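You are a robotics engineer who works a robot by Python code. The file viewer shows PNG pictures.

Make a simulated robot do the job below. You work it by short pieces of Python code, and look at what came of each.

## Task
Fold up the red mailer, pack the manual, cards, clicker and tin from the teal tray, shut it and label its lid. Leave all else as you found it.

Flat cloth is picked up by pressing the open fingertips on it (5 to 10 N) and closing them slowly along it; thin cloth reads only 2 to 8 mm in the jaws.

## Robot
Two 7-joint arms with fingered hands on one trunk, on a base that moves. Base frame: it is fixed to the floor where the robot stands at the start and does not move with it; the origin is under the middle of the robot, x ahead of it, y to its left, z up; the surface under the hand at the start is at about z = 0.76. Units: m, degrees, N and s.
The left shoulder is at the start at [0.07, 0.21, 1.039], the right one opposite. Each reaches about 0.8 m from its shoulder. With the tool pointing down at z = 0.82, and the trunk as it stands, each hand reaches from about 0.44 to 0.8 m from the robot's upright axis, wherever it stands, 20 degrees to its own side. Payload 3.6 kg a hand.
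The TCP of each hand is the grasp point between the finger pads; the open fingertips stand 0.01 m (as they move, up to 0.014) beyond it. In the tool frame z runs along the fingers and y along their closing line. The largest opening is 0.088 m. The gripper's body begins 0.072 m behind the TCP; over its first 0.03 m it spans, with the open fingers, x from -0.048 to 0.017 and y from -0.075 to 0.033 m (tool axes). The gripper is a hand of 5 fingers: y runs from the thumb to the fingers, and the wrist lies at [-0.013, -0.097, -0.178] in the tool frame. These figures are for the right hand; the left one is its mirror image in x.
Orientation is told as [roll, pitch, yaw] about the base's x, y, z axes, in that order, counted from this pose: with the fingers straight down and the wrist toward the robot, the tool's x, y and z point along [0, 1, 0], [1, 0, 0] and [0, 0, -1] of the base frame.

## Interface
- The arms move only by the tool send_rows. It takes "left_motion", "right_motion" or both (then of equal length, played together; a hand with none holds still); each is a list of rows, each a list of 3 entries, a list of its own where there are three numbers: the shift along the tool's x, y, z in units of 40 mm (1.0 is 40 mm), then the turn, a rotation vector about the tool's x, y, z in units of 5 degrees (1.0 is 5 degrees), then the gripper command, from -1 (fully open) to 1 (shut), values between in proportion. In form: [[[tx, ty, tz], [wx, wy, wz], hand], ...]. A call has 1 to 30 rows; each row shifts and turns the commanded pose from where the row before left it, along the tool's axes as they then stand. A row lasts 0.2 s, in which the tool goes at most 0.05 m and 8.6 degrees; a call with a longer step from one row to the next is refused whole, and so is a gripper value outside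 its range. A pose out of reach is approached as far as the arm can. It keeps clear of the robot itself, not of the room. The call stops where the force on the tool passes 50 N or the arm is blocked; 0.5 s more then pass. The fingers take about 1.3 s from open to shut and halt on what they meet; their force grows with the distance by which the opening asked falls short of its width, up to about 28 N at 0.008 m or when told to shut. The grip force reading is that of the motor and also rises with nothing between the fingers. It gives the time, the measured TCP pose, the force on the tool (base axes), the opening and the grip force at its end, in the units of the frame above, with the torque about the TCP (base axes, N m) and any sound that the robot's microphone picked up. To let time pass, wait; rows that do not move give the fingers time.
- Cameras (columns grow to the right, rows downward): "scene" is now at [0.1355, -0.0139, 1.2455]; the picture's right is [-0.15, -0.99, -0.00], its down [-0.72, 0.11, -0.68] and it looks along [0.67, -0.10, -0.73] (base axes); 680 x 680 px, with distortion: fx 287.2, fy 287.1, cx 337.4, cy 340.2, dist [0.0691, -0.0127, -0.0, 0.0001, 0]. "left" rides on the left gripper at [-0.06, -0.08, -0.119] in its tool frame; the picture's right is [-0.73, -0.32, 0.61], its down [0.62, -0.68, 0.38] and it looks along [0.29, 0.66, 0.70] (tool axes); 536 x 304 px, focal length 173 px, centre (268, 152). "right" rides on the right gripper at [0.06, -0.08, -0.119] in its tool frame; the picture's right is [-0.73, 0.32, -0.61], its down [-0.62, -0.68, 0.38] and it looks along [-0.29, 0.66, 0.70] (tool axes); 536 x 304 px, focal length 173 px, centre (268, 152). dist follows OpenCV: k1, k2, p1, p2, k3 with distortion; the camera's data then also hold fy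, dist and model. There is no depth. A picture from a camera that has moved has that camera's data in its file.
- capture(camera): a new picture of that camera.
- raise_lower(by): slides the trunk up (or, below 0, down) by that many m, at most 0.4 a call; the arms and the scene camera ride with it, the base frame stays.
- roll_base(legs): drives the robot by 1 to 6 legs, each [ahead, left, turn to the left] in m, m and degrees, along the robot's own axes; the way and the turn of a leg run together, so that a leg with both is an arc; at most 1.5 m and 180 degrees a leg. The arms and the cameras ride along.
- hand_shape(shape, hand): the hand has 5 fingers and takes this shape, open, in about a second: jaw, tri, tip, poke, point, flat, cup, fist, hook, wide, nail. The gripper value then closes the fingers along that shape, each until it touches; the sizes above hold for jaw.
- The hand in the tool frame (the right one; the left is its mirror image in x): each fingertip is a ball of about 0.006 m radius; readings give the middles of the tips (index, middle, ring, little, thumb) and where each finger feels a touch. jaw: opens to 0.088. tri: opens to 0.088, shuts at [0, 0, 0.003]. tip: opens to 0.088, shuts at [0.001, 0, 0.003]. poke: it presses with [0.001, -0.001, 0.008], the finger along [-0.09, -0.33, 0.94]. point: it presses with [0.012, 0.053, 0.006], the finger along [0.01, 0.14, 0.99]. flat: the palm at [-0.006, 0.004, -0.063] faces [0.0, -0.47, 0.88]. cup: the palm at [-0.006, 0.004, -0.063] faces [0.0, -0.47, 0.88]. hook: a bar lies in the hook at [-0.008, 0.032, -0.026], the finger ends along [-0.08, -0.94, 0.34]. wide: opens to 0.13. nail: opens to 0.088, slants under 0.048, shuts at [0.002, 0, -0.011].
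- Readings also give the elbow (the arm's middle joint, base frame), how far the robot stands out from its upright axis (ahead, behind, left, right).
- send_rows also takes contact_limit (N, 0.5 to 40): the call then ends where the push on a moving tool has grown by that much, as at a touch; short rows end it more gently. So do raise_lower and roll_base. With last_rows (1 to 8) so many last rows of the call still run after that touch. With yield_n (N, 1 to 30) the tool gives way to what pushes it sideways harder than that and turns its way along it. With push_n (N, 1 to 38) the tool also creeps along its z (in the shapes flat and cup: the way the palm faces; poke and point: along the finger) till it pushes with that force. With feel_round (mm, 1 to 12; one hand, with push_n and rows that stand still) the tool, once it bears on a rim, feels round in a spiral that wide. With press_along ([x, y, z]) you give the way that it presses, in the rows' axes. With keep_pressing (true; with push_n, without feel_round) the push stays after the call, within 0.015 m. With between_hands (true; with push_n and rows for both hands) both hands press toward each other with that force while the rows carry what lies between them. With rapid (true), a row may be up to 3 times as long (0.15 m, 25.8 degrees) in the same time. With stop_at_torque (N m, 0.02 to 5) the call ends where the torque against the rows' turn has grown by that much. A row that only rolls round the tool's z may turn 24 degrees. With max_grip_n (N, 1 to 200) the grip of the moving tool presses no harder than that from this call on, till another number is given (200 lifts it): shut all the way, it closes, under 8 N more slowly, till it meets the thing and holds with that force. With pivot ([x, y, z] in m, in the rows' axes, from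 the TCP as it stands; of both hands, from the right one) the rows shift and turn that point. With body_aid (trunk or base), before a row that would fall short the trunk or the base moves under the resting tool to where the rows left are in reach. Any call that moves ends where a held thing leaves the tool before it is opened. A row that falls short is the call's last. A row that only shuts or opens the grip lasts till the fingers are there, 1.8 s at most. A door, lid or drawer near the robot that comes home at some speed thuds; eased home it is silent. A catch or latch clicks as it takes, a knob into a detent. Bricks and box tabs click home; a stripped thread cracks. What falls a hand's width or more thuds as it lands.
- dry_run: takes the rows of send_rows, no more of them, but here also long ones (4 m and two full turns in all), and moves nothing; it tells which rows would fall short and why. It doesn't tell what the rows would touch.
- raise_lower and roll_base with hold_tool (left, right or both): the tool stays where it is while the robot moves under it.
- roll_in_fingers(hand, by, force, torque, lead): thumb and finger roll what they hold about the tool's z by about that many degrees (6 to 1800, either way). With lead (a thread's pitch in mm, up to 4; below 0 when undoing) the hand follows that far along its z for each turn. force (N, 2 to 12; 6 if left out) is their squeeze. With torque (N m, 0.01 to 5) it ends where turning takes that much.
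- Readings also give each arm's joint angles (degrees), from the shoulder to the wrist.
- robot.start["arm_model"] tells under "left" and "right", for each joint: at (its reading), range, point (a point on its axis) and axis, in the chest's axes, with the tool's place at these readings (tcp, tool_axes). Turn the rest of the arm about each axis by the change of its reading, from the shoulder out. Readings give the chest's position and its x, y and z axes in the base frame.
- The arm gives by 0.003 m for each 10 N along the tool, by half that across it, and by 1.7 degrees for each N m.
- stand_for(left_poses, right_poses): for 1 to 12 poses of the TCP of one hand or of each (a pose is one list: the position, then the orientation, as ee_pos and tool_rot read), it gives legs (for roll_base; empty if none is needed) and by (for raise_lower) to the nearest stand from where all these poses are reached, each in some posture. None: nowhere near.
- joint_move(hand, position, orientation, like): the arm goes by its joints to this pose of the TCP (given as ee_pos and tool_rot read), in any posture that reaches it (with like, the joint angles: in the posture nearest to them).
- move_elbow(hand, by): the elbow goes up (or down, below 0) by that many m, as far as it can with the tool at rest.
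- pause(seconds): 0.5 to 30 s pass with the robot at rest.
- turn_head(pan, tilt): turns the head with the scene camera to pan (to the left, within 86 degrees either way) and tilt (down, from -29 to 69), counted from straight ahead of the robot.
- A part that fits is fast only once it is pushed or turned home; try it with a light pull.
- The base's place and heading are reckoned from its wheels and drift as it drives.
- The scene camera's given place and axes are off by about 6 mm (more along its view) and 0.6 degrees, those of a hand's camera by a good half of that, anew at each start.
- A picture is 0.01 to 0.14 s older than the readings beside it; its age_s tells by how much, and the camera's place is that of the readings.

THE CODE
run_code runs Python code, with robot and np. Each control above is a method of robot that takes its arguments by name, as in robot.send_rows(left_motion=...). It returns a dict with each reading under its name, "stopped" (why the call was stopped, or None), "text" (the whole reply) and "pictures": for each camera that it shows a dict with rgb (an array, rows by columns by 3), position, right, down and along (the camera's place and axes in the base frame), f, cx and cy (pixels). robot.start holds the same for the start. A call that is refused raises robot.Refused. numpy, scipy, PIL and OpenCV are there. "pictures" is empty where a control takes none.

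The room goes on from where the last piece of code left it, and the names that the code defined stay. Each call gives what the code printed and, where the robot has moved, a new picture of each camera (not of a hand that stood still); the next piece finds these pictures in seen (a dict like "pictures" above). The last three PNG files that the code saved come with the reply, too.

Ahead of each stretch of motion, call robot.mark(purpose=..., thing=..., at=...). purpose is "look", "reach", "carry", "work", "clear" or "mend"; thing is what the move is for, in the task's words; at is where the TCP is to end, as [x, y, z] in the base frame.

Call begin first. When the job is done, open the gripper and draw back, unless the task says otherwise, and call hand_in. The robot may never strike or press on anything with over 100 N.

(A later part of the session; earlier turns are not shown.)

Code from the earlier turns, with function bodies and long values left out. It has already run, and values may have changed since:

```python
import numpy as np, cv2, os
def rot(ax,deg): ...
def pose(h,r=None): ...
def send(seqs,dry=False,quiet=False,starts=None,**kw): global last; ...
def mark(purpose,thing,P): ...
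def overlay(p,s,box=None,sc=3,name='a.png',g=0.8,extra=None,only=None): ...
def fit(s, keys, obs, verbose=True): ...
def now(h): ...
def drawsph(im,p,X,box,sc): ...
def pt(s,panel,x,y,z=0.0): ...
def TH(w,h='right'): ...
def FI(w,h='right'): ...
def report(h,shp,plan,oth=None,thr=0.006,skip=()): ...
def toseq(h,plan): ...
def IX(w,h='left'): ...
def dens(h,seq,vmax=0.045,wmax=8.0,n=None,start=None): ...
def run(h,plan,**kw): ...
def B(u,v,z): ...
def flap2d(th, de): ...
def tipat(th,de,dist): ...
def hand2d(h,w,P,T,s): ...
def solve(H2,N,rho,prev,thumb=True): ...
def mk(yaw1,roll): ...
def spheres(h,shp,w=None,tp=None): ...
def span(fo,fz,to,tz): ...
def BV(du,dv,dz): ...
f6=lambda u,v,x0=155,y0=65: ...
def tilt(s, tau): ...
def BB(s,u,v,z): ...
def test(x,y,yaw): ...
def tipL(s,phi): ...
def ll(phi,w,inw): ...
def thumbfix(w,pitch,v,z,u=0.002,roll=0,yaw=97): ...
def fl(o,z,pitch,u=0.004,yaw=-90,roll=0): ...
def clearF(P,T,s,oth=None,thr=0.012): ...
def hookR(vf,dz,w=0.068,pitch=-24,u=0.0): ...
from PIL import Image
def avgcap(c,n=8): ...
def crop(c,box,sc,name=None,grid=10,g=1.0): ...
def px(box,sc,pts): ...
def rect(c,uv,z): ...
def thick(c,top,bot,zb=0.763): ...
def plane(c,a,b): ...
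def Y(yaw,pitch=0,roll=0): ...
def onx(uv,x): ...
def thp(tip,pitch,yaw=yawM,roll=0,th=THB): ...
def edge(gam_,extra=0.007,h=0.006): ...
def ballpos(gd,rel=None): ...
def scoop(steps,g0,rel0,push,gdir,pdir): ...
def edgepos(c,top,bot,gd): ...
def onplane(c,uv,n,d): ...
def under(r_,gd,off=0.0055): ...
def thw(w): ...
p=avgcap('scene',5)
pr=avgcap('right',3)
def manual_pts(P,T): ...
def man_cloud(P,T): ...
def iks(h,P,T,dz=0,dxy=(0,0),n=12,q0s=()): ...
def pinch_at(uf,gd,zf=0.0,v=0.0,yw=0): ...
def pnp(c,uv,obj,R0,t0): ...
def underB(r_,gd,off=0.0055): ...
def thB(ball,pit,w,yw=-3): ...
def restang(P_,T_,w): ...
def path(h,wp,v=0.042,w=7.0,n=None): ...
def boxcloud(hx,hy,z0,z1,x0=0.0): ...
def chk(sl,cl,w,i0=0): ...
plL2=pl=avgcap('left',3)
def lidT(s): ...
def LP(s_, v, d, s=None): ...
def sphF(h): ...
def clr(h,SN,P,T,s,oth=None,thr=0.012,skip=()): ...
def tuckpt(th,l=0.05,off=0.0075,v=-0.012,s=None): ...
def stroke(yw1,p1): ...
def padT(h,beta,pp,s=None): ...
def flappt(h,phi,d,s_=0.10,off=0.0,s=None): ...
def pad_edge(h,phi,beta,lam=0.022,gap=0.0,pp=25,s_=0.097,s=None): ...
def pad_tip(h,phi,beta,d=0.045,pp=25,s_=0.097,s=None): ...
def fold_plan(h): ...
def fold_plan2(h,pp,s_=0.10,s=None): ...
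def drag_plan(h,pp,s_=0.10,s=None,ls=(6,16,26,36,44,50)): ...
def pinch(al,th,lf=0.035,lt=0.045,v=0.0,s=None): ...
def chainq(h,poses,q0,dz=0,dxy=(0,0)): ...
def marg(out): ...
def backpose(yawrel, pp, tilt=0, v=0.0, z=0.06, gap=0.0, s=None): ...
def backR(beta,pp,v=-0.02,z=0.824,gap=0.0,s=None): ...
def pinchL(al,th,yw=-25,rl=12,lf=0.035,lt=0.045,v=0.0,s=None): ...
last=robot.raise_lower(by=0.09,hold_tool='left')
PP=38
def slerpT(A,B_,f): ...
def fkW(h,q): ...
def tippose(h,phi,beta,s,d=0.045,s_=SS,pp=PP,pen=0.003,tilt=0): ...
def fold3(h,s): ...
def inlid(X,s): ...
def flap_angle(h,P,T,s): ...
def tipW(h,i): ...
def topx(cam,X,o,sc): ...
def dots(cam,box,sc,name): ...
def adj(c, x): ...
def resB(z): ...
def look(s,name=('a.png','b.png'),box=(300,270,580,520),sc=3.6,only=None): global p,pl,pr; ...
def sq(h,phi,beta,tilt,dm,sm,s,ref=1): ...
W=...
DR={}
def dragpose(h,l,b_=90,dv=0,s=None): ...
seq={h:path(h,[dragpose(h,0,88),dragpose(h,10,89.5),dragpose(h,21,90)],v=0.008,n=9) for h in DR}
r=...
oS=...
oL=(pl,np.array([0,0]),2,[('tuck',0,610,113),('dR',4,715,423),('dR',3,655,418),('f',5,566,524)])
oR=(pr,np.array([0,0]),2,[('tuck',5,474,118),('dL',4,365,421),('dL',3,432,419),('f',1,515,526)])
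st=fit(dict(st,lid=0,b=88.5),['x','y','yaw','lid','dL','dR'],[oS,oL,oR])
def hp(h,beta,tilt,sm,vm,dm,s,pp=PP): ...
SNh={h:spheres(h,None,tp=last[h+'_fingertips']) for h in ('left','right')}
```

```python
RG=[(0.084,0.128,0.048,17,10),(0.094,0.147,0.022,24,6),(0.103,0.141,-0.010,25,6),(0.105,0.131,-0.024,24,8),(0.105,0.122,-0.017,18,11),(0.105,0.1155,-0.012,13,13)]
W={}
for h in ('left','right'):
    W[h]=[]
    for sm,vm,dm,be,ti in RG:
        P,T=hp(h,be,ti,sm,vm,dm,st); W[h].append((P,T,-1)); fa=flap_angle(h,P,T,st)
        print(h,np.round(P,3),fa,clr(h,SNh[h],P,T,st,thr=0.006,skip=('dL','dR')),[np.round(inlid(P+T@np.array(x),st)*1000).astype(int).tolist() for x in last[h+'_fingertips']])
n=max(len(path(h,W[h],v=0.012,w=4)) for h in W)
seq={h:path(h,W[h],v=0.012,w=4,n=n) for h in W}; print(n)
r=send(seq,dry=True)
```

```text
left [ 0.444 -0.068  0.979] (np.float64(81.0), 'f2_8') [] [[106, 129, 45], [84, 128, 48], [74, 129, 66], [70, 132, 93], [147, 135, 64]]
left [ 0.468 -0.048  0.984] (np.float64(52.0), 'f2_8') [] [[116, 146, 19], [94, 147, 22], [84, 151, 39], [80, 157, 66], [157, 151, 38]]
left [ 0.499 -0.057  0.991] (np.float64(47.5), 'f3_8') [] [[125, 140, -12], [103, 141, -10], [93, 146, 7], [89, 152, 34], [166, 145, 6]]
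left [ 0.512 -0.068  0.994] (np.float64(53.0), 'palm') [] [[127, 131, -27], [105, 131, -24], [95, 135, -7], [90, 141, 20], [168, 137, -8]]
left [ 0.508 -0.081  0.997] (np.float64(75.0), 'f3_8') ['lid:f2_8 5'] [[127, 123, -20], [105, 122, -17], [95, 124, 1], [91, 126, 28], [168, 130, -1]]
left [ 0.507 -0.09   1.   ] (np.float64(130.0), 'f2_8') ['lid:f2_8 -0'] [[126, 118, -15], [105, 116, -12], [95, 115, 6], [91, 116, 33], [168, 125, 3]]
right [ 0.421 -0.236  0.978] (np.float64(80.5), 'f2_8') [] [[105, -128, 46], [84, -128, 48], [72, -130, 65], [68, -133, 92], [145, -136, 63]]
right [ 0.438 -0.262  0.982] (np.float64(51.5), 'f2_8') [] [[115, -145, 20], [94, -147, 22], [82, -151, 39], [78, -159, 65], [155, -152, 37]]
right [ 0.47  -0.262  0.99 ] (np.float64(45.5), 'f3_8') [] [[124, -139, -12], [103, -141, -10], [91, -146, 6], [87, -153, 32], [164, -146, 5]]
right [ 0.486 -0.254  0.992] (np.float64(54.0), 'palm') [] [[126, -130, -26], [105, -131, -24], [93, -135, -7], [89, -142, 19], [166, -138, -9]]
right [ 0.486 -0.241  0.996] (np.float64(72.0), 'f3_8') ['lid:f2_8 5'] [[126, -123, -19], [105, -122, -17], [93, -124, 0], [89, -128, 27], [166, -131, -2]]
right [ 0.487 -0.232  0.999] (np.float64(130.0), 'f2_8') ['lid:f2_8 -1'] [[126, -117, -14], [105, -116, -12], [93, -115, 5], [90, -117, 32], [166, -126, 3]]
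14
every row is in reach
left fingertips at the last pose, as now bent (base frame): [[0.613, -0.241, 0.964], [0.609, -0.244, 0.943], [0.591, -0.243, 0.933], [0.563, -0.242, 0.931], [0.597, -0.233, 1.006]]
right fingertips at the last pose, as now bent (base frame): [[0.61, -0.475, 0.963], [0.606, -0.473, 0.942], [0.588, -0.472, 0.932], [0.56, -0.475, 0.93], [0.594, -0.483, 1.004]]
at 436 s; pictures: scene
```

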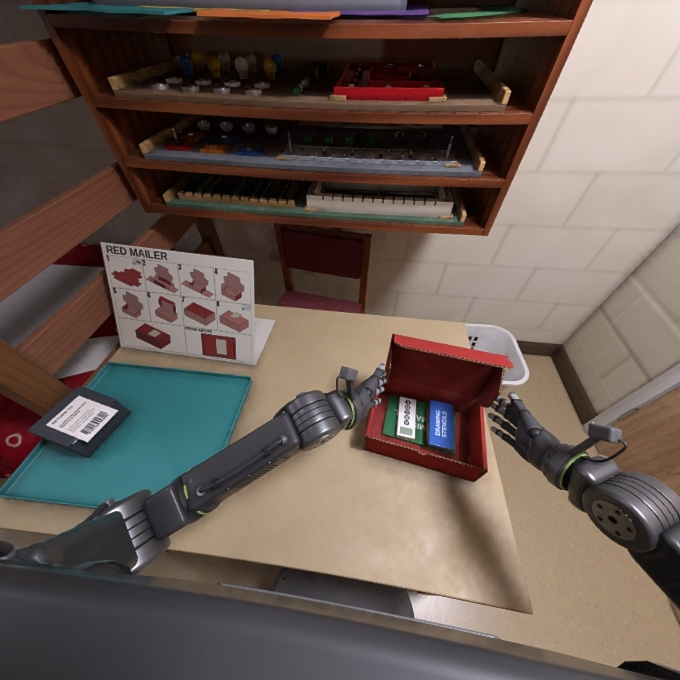

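```python
mark('mend','mailer lid and dust flaps',seq['left'][-1][0])
for h in seq: seq[h]=seq[h]+[seq[h][-1]]*2
r=send(seq)
st=dict(st,dL=92,dR=92); look(st)
for h in ('left','right'):
    P,T=pose(h); print(h,[np.round(inlid(P+T@np.array(x),st)*1000).astype(int).tolist() for x in last[h+'_fingertips']])
```

```text
L pos [ 0.5079 -0.0896  0.9995] rpy [-78.5  35.5  15.4] F [-0.4  2.4  0.2] M [0.15 0.02 0.12] w 0.0806 gf 0.0 q [ 26  18 -48 106  25 -47 123]
R pos [ 0.4865 -0.2324  0.9973] rpy [ 78.5  35.3 -31.4] F [-0.1 -3.1 -0.8] M [-0.16  0.02 -0.15] w 0.0002 gf 0.2 q [ -6  64 -17 118  53 -22 118]
   > left_mean force: [-0.08, 2.37, -0.52]
   > left_touch: [-, [0.0092, 0.0889, -0.0119], [0.0283, 0.08, -0.0151], -, -]
   > right_mean force: [0.12, -3.08, -1.13]
   > right_touch: [-, [-0.0094, 0.0883, -0.0135], [-0.0282, 0.0805, -0.0173], [-0.046, 0.0619, -0.0261], -]
   > left joints allow a turn about the tool's z of: [160.0, -150.0]
   > right joints allow a turn about the tool's z of: [120.0, -130.0]
left [[126, 119, -16], [105, 118, -13], [95, 117, 4], [91, 119, 32], [168, 126, 3]]
right [[125, -118, -14], [104, -116, -12], [93, -118, 4], [89, -118, 32], [165, -127, 3]]
at 440 s; pictures: scene, right, left, a.png, b.png
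```

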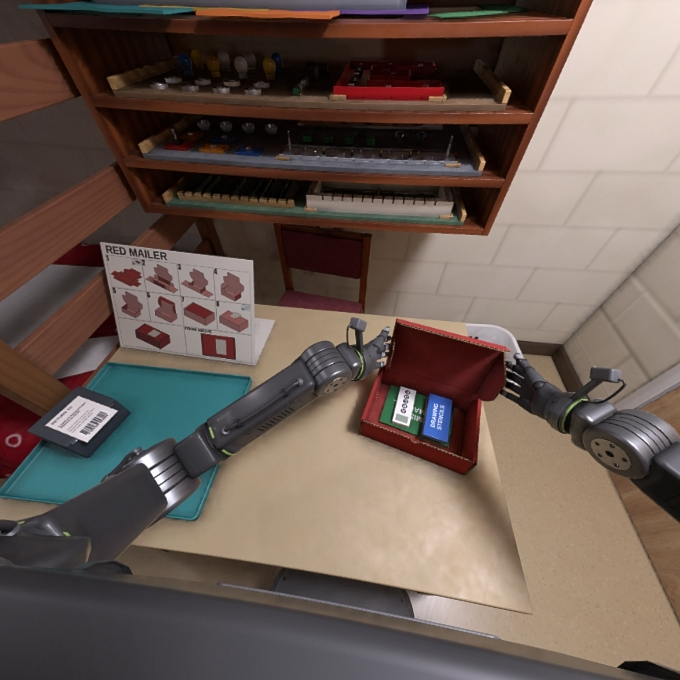

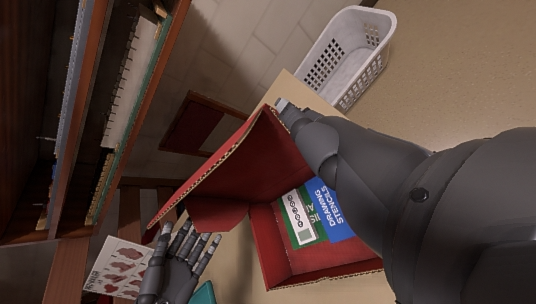

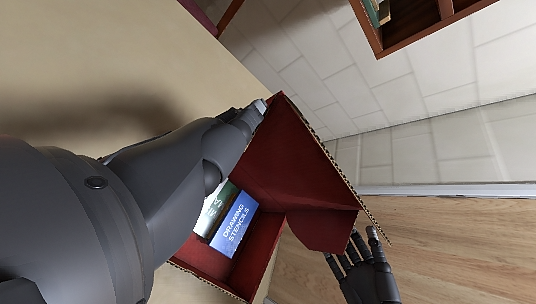

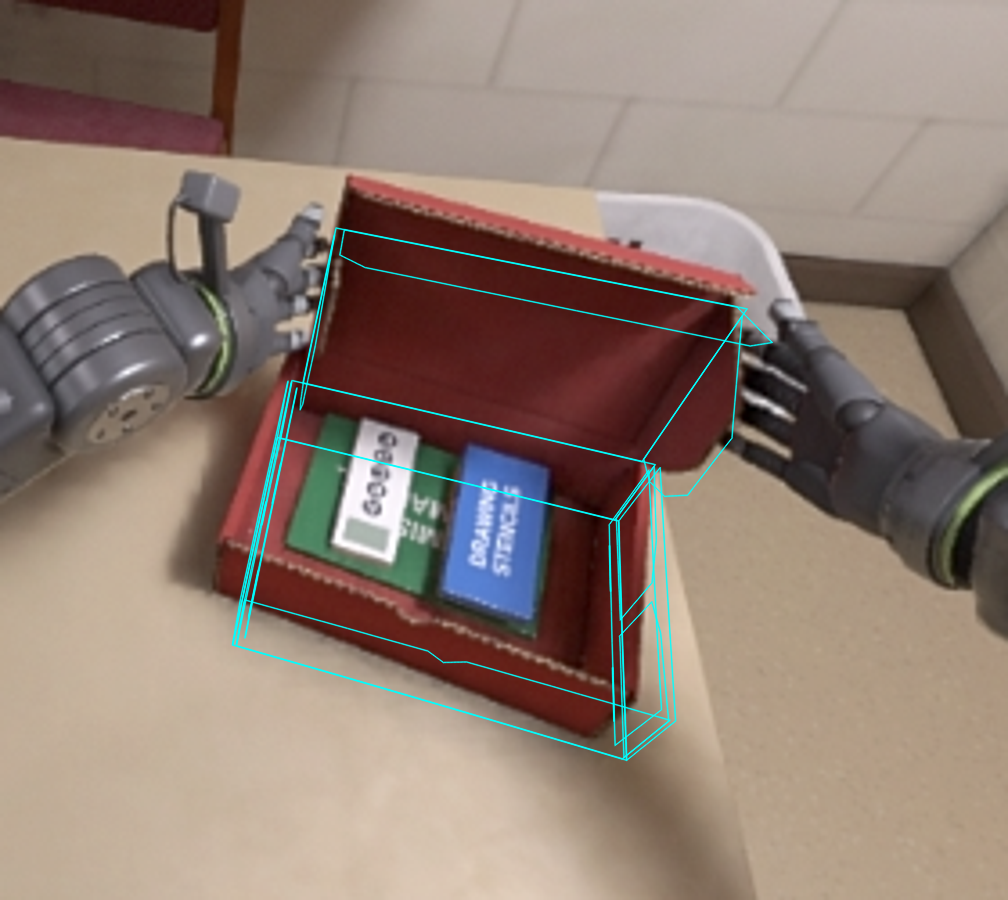

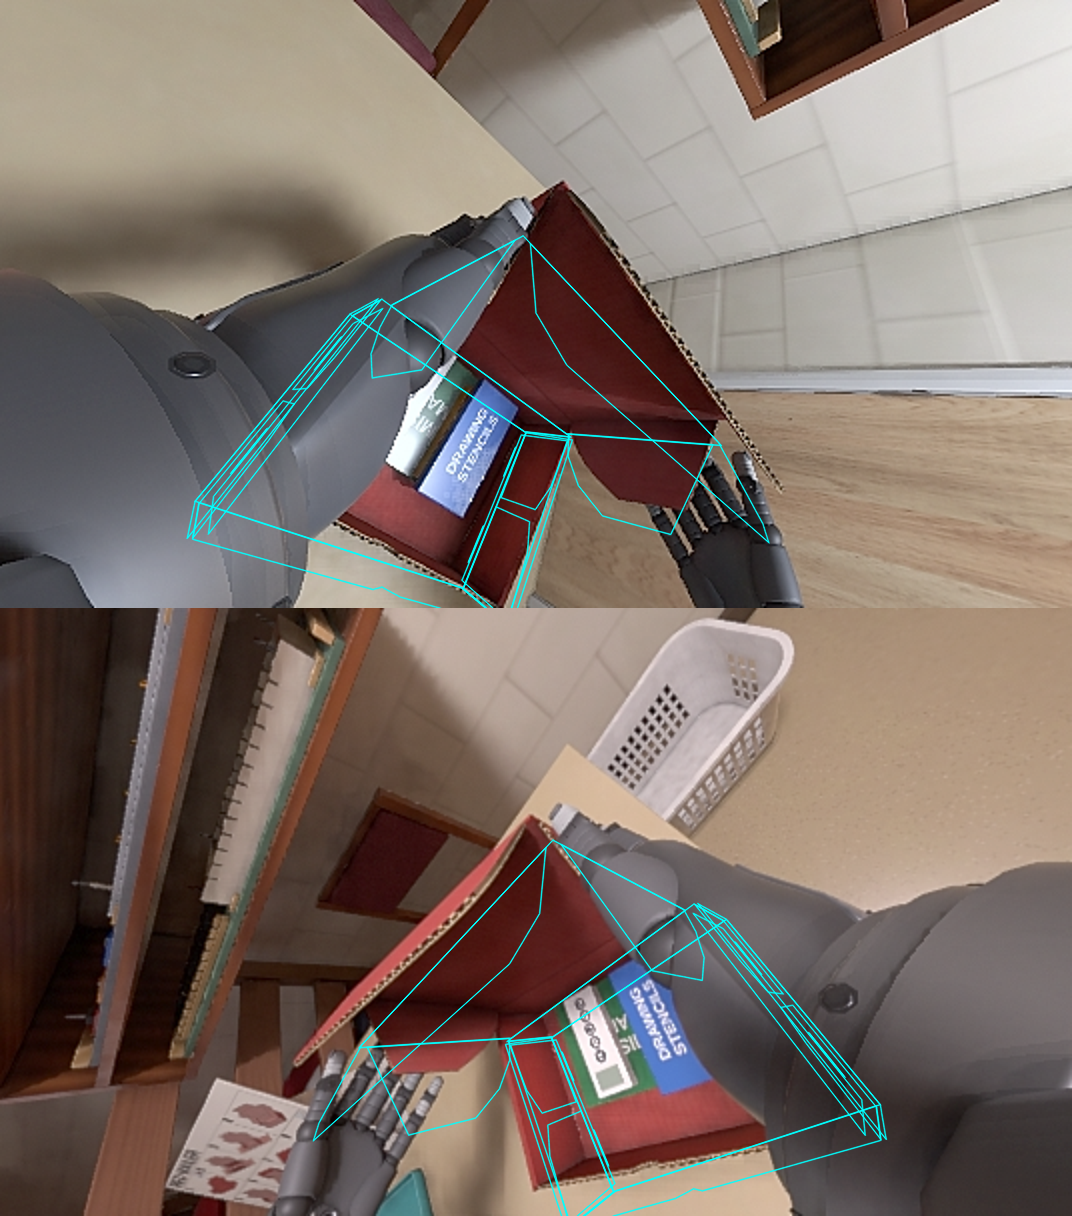

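```python
oS=(p,np.array([300,270]),3.6,[('tuck',0,349,177),('tuck',5,740,277),('base',0,217,590),('base',1,588,737),('f',5,635,697),('f',1,222,543)])
oL=(pl,np.array([0,0]),2,[('tuck',0,563,183),('dR',4,686,511),('dR',3,620,498),('dR',0,573,428)])
oR=(pr,np.array([0,0]),2,[('tuck',5,533,208),('dL',4,397,463),('dL',3,460,462),('f',1,536,581),('dL',0,498,429)])
st=fit(dict(st,lid=0,b=87.5),['x','y','yaw','lid','dL','dR'],[oS,oL,oR]); st['tuck']=60
for h in ('left','right'):
    P,T=pose(h); print(h,[np.round(inlid(P+T@np.array(x),st)*1000).astype(int).tolist() for x in last[h+'_fingertips']])
overlay(p,st,(300,270,580,520),3.6,'a.png'); Image.fromarray(np.vstack([overlay(pl,st,None,2,None),overlay(pr,st,None,2,None)])).save('b.png')
```

```text
{'x': 0.4715, 'y': -0.146, 'yaw': -13.9203, 'b': 87.5, 'f': 90, 'efR': 90, 'ebR': 90, 'ebL': 90, 'efL': 90, 'lid': -6.9481, 'sR': 90, 'iR': 180, 'sL': 90, 'iL': 180, 'tuck': 60, 'dL': 103.6062, 'dR': 77.7221} res [  1.6   0.4  -2.9  -0.5  -0.9   1.4   0.7   1.4  -1.4   0.9   0.5   1.3
  -1.4   1.7   1.1  -1.7  -1.    1.8  -2.6  -0.8  -1.9   0.9  -1.   -0.6
   0.5   0.3   2.5   1.9   0.7 -11.5]
left [[122, 116, 27], [101, 114, 27], [89, 111, 43], [82, 111, 71], [161, 121, 51]]
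right [[125, -120, 5], [104, -119, 5], [91, -122, 20], [84, -125, 47], [163, -130, 26]]
at 440 s; pictures: a.png, b.png
```

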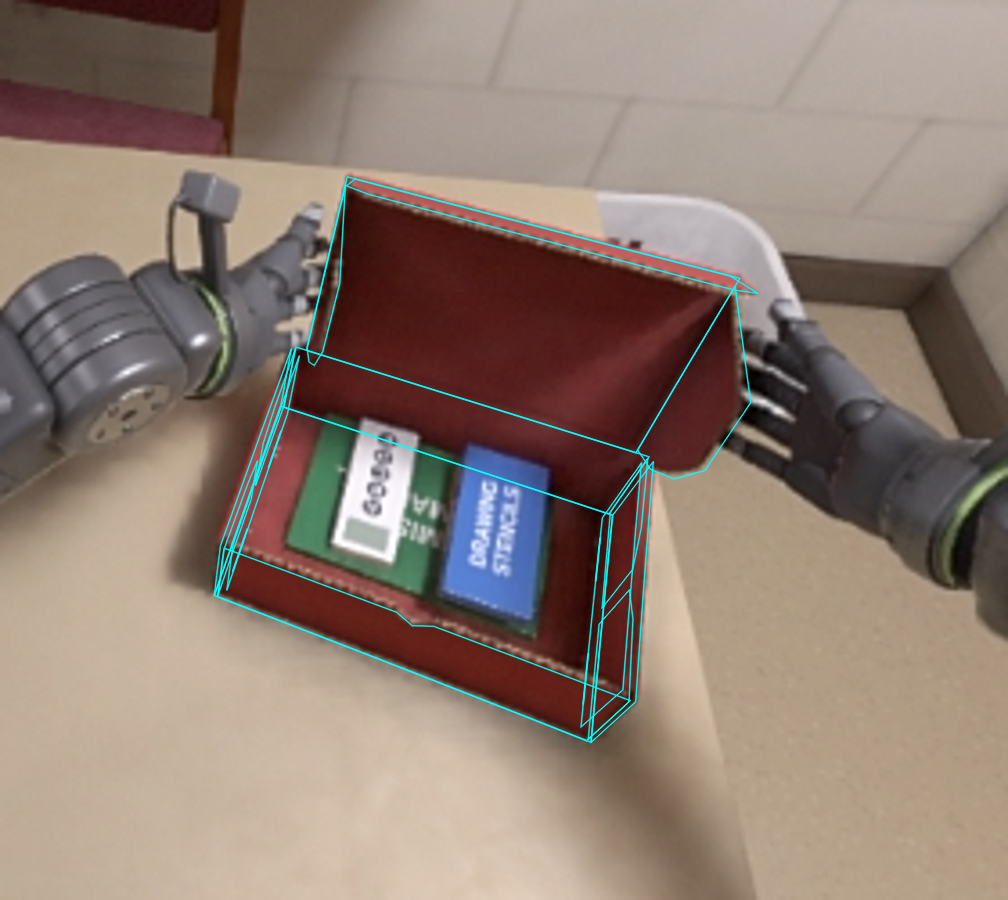

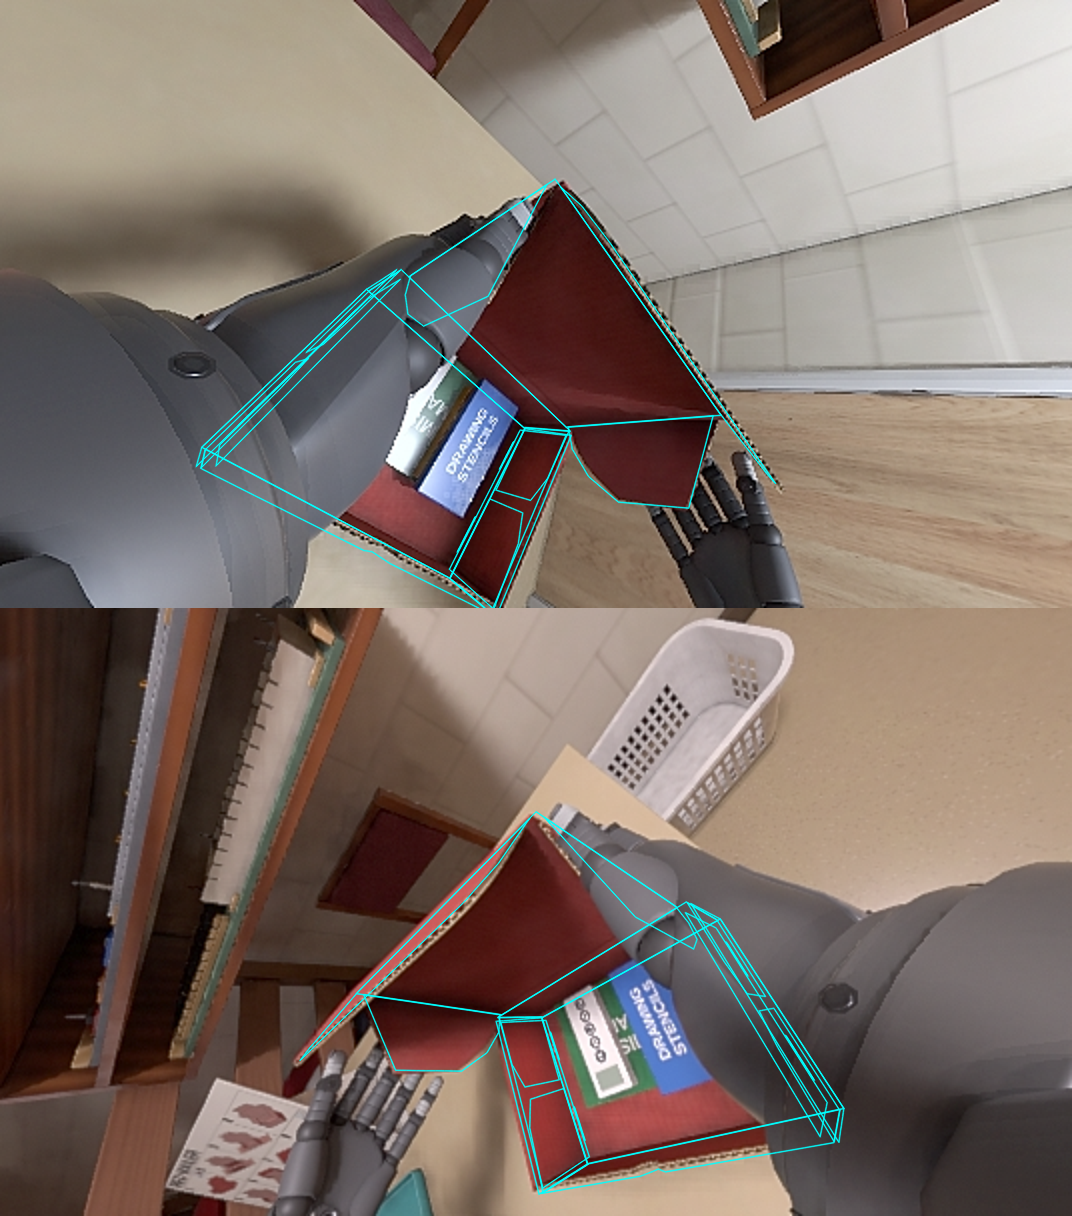

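```python
W={}
for h in ('left','right'):
    P,T=pose(h); m=inlid(P+T@np.array(last[h+'_fingertips'][1]),st)
    RG=[(m[0],abs(m[1])+0.018,m[2]+0.001,18,10),(m[0],0.158 if h=='left' else 0.152,m[2]-0.001,24,7),(0.105,0.150,-0.018,24,7)]
    W[h]=[]
    for sm,vm,dm,be,ti in RG:
        P,T=hp(h,be,ti,sm,vm,dm,st); W[h].append((P,T,-1)); fa=flap_angle(h,P,T,st)
        print(h,np.round(P,3),fa,clr(h,SNh[h],P,T,st,thr=0.006,skip=('dL','dR')))
n=max(len(path(h,W[h],v=0.014,w=4)) for h in W)
seq={h:path(h,W[h],v=0.014,w=4,n=n) for h in W}; print(n)
r=send(seq,dry=True)
if 'every row' in r['text']:
    mark('mend','mailer lid and dust flaps',seq['left'][-1][0])
    r=send(seq)
    look(dict(st,dL=52,dR=48))
```

```text
left [ 0.504 -0.062  0.996] (np.float64(73.0), 'f2_8') []
left [ 0.508 -0.032  0.993] (np.float64(47.0), 'f2_8') []
left [ 0.549 -0.05   0.989] (np.float64(35.0), 'f3_8') []
right [ 0.482 -0.246  0.994] (np.float64(63.5), 'f3_8') []
right [ 0.474 -0.264  0.991] (np.float64(46.5), 'f3_8') []
right [ 0.496 -0.267  0.989] (np.float64(31.5), 'f3_8') []
10
every row is in reach
left fingertips at the last pose, as now bent (base frame): [[0.661, -0.214, 0.96], [0.657, -0.214, 0.94], [0.64, -0.209, 0.93], [0.616, -0.195, 0.926], [0.645, -0.206, 1.002]]
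right fingertips at the last pose, as now bent (base frame): [[0.629, -0.506, 0.96], [0.625, -0.505, 0.939], [0.608, -0.509, 0.929], [0.581, -0.515, 0.926], [0.612, -0.511, 1.002]]
L pos [ 0.5476 -0.0528  0.989 ] rpy [-72.8  31.7   1.4] F [ 0.2 -0.   0. ] M [-0.01  0.01 -0.03] w 0.0806 gf 0.1 q [ 43  27 -58  90  67 -38  88]
R pos [ 0.4959 -0.2656  0.9869] rpy [ 73.   31.7 -29.2] F [ 0.1 -0.3  0.9] M [ 0.01 -0.02 -0.02] w 0.0002 gf 0.1 q [  7  74 -33 111  77 -14  95]
   > left joints allow a turn about the tool's z of: [20.0, -90.0]
   > right joints allow a turn about the tool's z of: [100.0, -120.0]
at 443 s; pictures: scene, right, left, a.png, b.png
```

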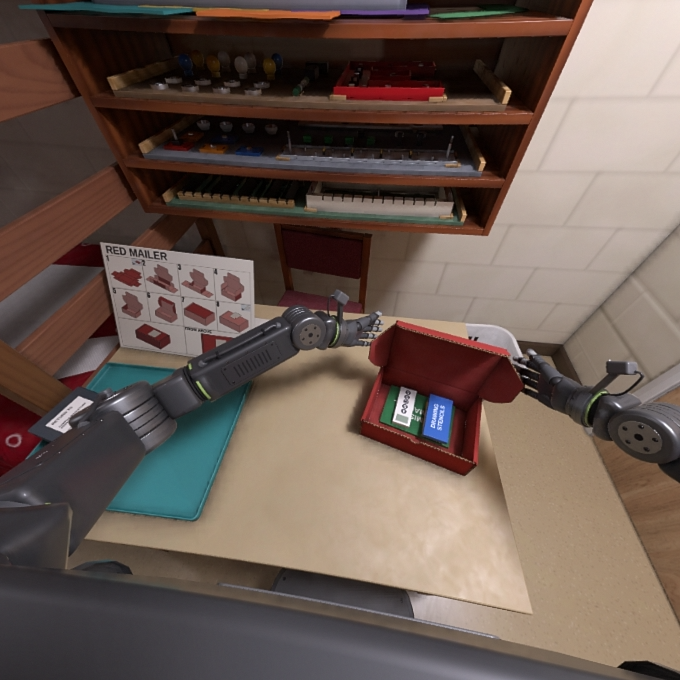

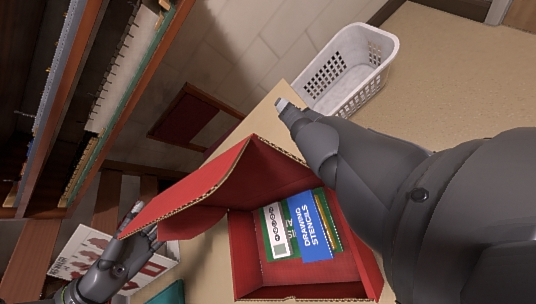

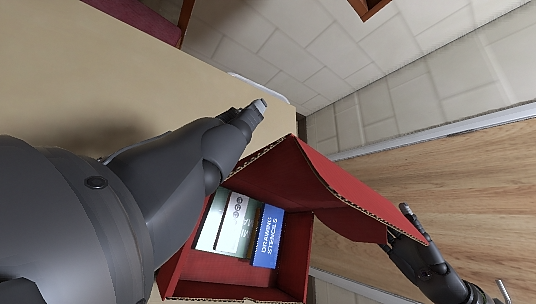

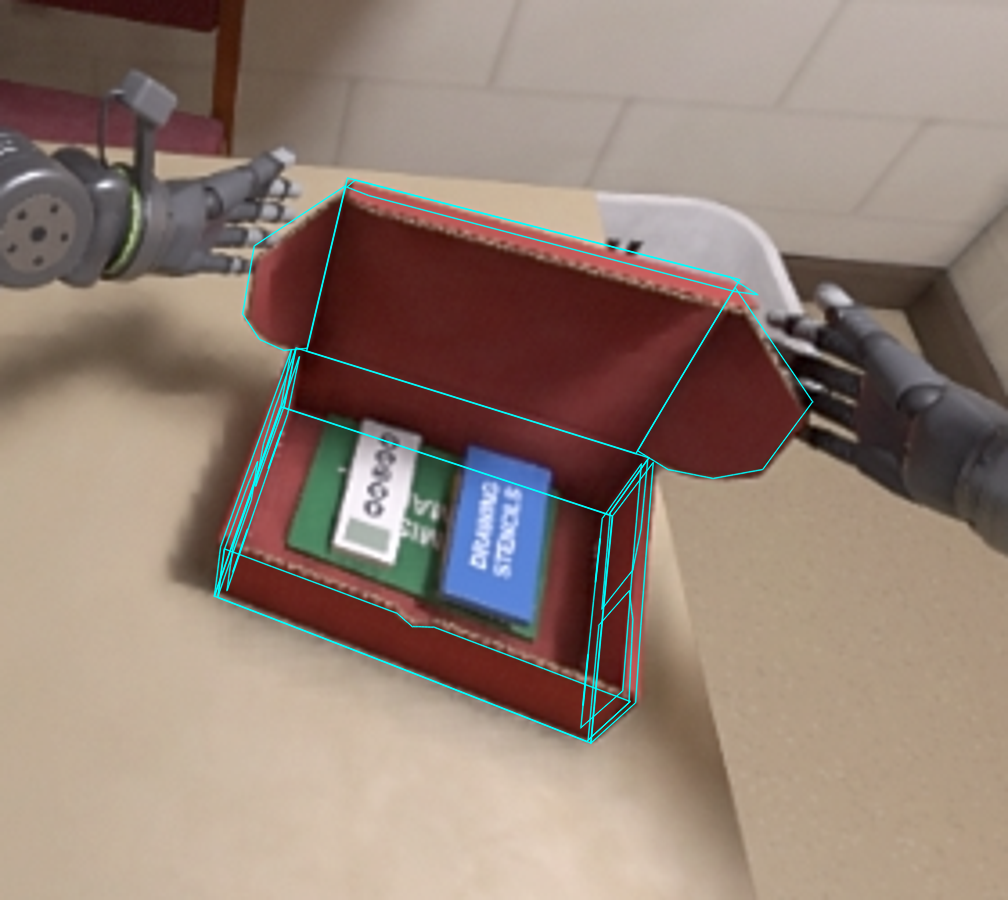

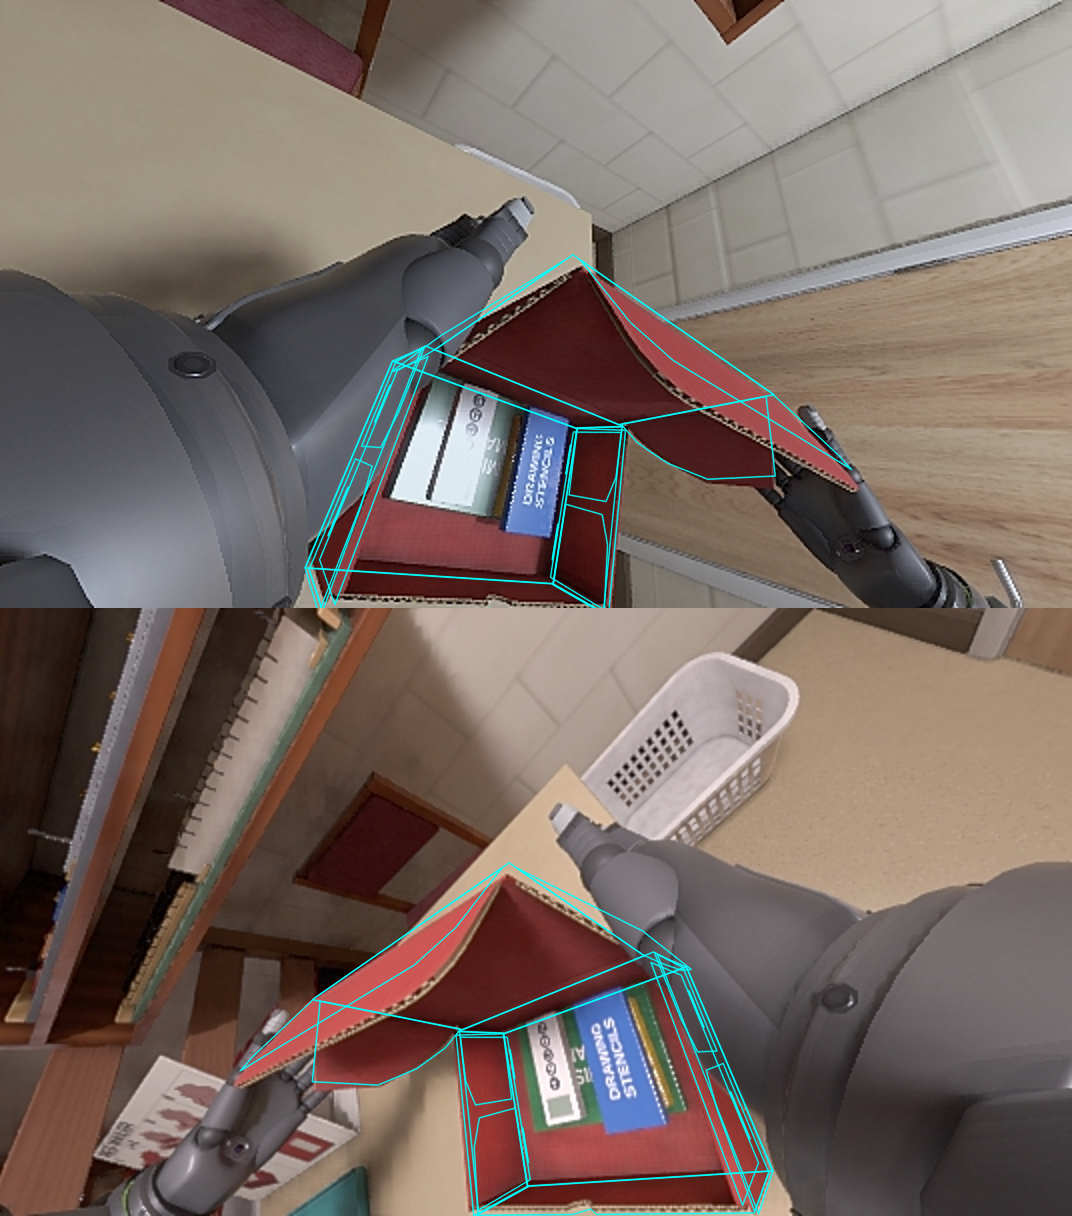

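```python
oS=(p,np.array([300,270]),3.6,[('tuck',0,347,187),('tuck',5,738,287),('base',0,217,592),('base',1,588,740),('f',5,636,700),('f',1,222,545),('dR',4,806,412)])
oL=(pl,np.array([0,0]),2,[('tuck',0,583,268),('dR',4,774,487),('dL',4,470,340)])
oR=(pr,np.array([0,0]),2,[('tuck',5,508,268),('dL',4,313,476),('dL',3,380,477),('f',1,474,600),('f',5,757,596)])
st=fit(dict(st,lid=-3,b=86.5,dL=52,dR=52),['x','y','yaw','lid','dL','dR'],[oS,oL,oR]); st['tuck']=60
SNh={h:spheres(h,None,tp=last[h+'_fingertips']) for h in ('left','right')}
RG=[(0.105,0.133,-0.026,23,8),(0.105,0.124,-0.020,17,11),(0.105,0.1175,-0.016,12,13),(0.105,0.1135,-0.015,10,14)]
W={}
for h in ('left','right'):
    P,T=pose(h); print(h,[np.round(inlid(P+T@np.array(x),st)*1000).astype(int).tolist() for x in last[h+'_fingertips']])
    W[h]=[]
    for sm,vm,dm,be,ti in RG:
        P,T=hp(h,be,ti,sm,vm,dm,st); W[h].append((P,T,-1)); fa=flap_angle(h,P,T,st)
        print(h,np.round(P,3),fa,clr(h,SNh[h],P,T,st,thr=0.006,skip=('dL','dR')),[np.round(inlid(P+T@np.array(x),st)*1000).astype(int).tolist() for x in last[h+'_fingertips']])
n=max(len(path(h,W[h],v=0.008,w=3)) for h in W)
seq={h:path(h,W[h],v=0.008,w=3,n=n) for h in W}; print(n)
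for h in seq: seq[h]=seq[h]+[seq[h][-1]]*2
r=send(seq,dry=True)
```

```text
{'x': 0.4741, 'y': -0.1491, 'yaw': -15.0079, 'b': 86.5, 'f': 90, 'efR': 90, 'ebR': 90, 'ebL': 90, 'efL': 90, 'lid': -3.5803, 'sR': 90, 'iR': 180, 'sL': 90, 'iL': 180, 'tuck': 60, 'dL': 58.1592, 'dR': 54.7403} res [ 4.2 -1.9  0.2 -1.1  0.2 -0.9  1.1  0.5 -1.3 -0.   1.6 -1.1 -0.1  0.3
  2.  -2.6 -0.4 -0.4 -5.7  4.  -0.1 -3.7  2.3 -1.1  2.  -1.2  0.9 -0.4
 -1.3  3.2]
left [[124, 150, -15], [104, 150, -13], [91, 154, 1], [84, 164, 28], [164, 156, 7]]
left [ 0.556 -0.072  0.989] (np.float64(53.5), 'palm') [] [[125, 133, -27], [105, 133, -26], [93, 137, -11], [86, 146, 15], [165, 139, -6]]
left [ 0.551 -0.085  0.993] (np.float64(68.5), 'palm') [] [[125, 126, -22], [105, 124, -20], [93, 126, -5], [86, 132, 23], [165, 132, 0]]
left [ 0.55  -0.094  0.996] (np.float64(130.0), 'f2_8') ['lid:f2_8 -2'] [[125, 120, -18], [105, 118, -16], [93, 117, -1], [86, 121, 28], [165, 127, 4]]
left [ 0.549 -0.099  0.998] (np.float64(130.0), 'f2_8') ['lid:f2_8 -6'] [[125, 117, -17], [105, 114, -15], [93, 112, 1], [86, 115, 29], [165, 123, 4]]
right [[123, -142, -21], [102, -137, -17], [89, -148, -5], [83, -158, 20], [162, -150, -1]]
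right [ 0.507 -0.262  0.989] (np.float64(47.0), 'palm') [] [[126, -138, -29], [105, -133, -26], [91, -143, -13], [85, -152, 13], [164, -146, -9]]
right [ 0.509 -0.25   0.992] (np.float64(63.5), 'palm') [] [[125, -131, -23], [105, -124, -20], [91, -132, -6], [84, -138, 21], [164, -139, -3]]
right [ 0.512 -0.24   0.995] (np.float64(74.5), 'palm') ['lid:f2_8 4'] [[125, -125, -18], [105, -117, -16], [91, -123, -1], [85, -127, 26], [163, -134, 2]]
right [ 0.514 -0.236  0.997] (np.float64(130.0), 'f2_8') ['lid:f2_8 -0'] [[125, -122, -17], [105, -113, -15], [91, -119, 1], [85, -121, 27], [163, -131, 3]]
9
every row is in reach
left fingertips at the last pose, as now bent (base frame): [[0.659, -0.247, 0.961], [0.654, -0.25, 0.941], [0.637, -0.248, 0.931], [0.609, -0.242, 0.928], [0.644, -0.238, 1.003]]
right fingertips at the last pose, as now bent (base frame): [[0.628, -0.486, 0.962], [0.624, -0.477, 0.942], [0.607, -0.479, 0.931], [0.579, -0.478, 0.929], [0.612, -0.492, 1.003]]
at 443 s; pictures: scene
```

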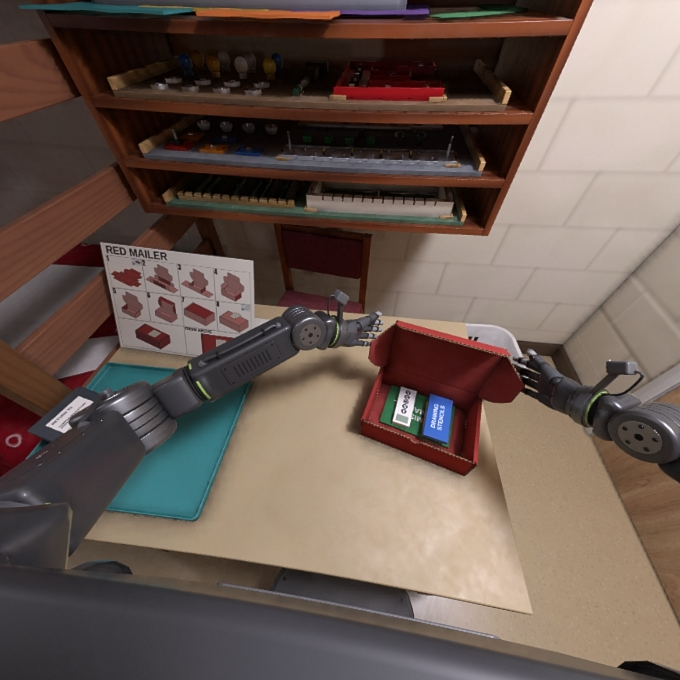

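```python
oL=(pl,np.array([0,0]),2,[('tuck',0,583,268),('dR',4,774,487)])
st=fit(dict(st,lid=-3,b=86.5,dL=52,dR=52),['x','y','yaw','lid','dL','dR'],[oS,oL,oR]); st['tuck']=60
NT={'right':np.array([[0.010,0.079,-0.019],[-0.009,0.0888,-0.016],[-0.0265,0.081,-0.018],[-0.0455,0.062,-0.0285],[0.034,0.047,-0.039]])}; NT['left']=NT['right']*[-1,1,1]
def hp(h,beta,tilt,sm,vm,dm,s,pp=PP):
    sg=1 if h=='left' else -1
    T_,hh,n=padT(h,beta,pp,s); T_=rot(rot([0,0,1],s['yaw'])@np.array([1.,0,0]),-sg*tilt)@T_
    return LP(sm,sg*vm,dm,s)-T_@NT[h][1],T_
SNh={h:spheres(h,None,tp=NT[h]) for h in NT}
W={h:[hp(h,be,ti,sm,vm,dm,st)+(-1,) for sm,vm,dm,be,ti in RG] for h in ('left','right')}
n=max(len(path(h,W[h],v=0.008,w=3)) for h in W)
seq={h:path(h,W[h],v=0.008,w=3,n=n) for h in W}; print(n)
for h in seq: seq[h]=seq[h]+[seq[h][-1]]*2
r=send(seq,dry=True)
if 'every row' in r['text']:
    mark('work','dust flaps',seq['left'][-1][0])
    r=send(seq)
    st=dict(st,dL=92,dR=92); look(st)
    for h in ('left','right'):
        P,T=pose(h); print(h,[np.round(inlid(P+T@np.array(x),st)*1000).astype(int).tolist() for x in last[h+'_fingertips']])
```

```text
{'x': 0.4741, 'y': -0.1484, 'yaw': -14.1685, 'b': 86.5, 'f': 90, 'efR': 90, 'ebR': 90, 'ebL': 90, 'efL': 90, 'lid': -2.002, 'sR': 90, 'iR': 180, 'sL': 90, 'iL': 180, 'tuck': 60, 'dL': 50.4535, 'dR': 52.3011} res [ 2.6 -0.5 -1.  -0.6  0.1 -0.1  1.4 -0.2 -1.  -0.7  1.6 -0.3  0.1  0.8
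 -0.1  1.  -1.  -0.5 -1.5 -0.4  1.1  0.2  0.5 -1.   1.2  0.9 -1.5  1.5]
9
every row is in reach
left fingertips at the last pose, as now bent (base frame): [[0.655, -0.244, 0.962], [0.65, -0.247, 0.942], [0.633, -0.245, 0.932], [0.605, -0.24, 0.93], [0.639, -0.235, 1.004]]
right fingertips at the last pose, as now bent (base frame): [[0.627, -0.478, 0.964], [0.623, -0.469, 0.945], [0.605, -0.471, 0.933], [0.578, -0.471, 0.932], [0.61, -0.484, 1.006]]
L pos [ 0.5473 -0.0946  0.9977] rpy [-79.2  36.1  12. ] F [ 1.5  4.2 -1.5] M [ 0.21 -0.08  0.06] w 0.0806 gf 0.0 q [ 36  19 -53  96  37 -41 118]
R pos [ 0.5136 -0.2301  1.0019] rpy [ 78.6  36.6 -40.5] F [-0.5 -3.5 -0.8] M [-0.2   0.08 -0.06] w 0.0002 gf 0.1 q [ -3  54 -14 119  37 -34 131]
   > left_mean force: [0.89, 3.69, -0.48]
   > left_touch: [-, -, [0.0286, 0.0799, -0.0181], [0.0467, 0.0621, -0.0272], -]
   > right_mean force: [-0.04, -4.1, -0.55]
   > right_touch: [-, -, [-0.0281, 0.0806, -0.0174], [-0.0475, 0.0623, -0.0274], -]
   > left joints allow a turn about the tool's z of: [130.0, -110.0]
   > right joints allow a turn about the tool's z of: [140.0, -150.0]
left [[125, 119, -18], [105, 116, -16], [93, 117, 0], [88, 117, 29], [165, 126, 2]]
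right [[129, -118, -17], [109, -114, -15], [97, -117, 0], [91, -118, 29], [169, -127, 1]]
at 446 s; pictures: scene, right, left, a.png, b.png
```

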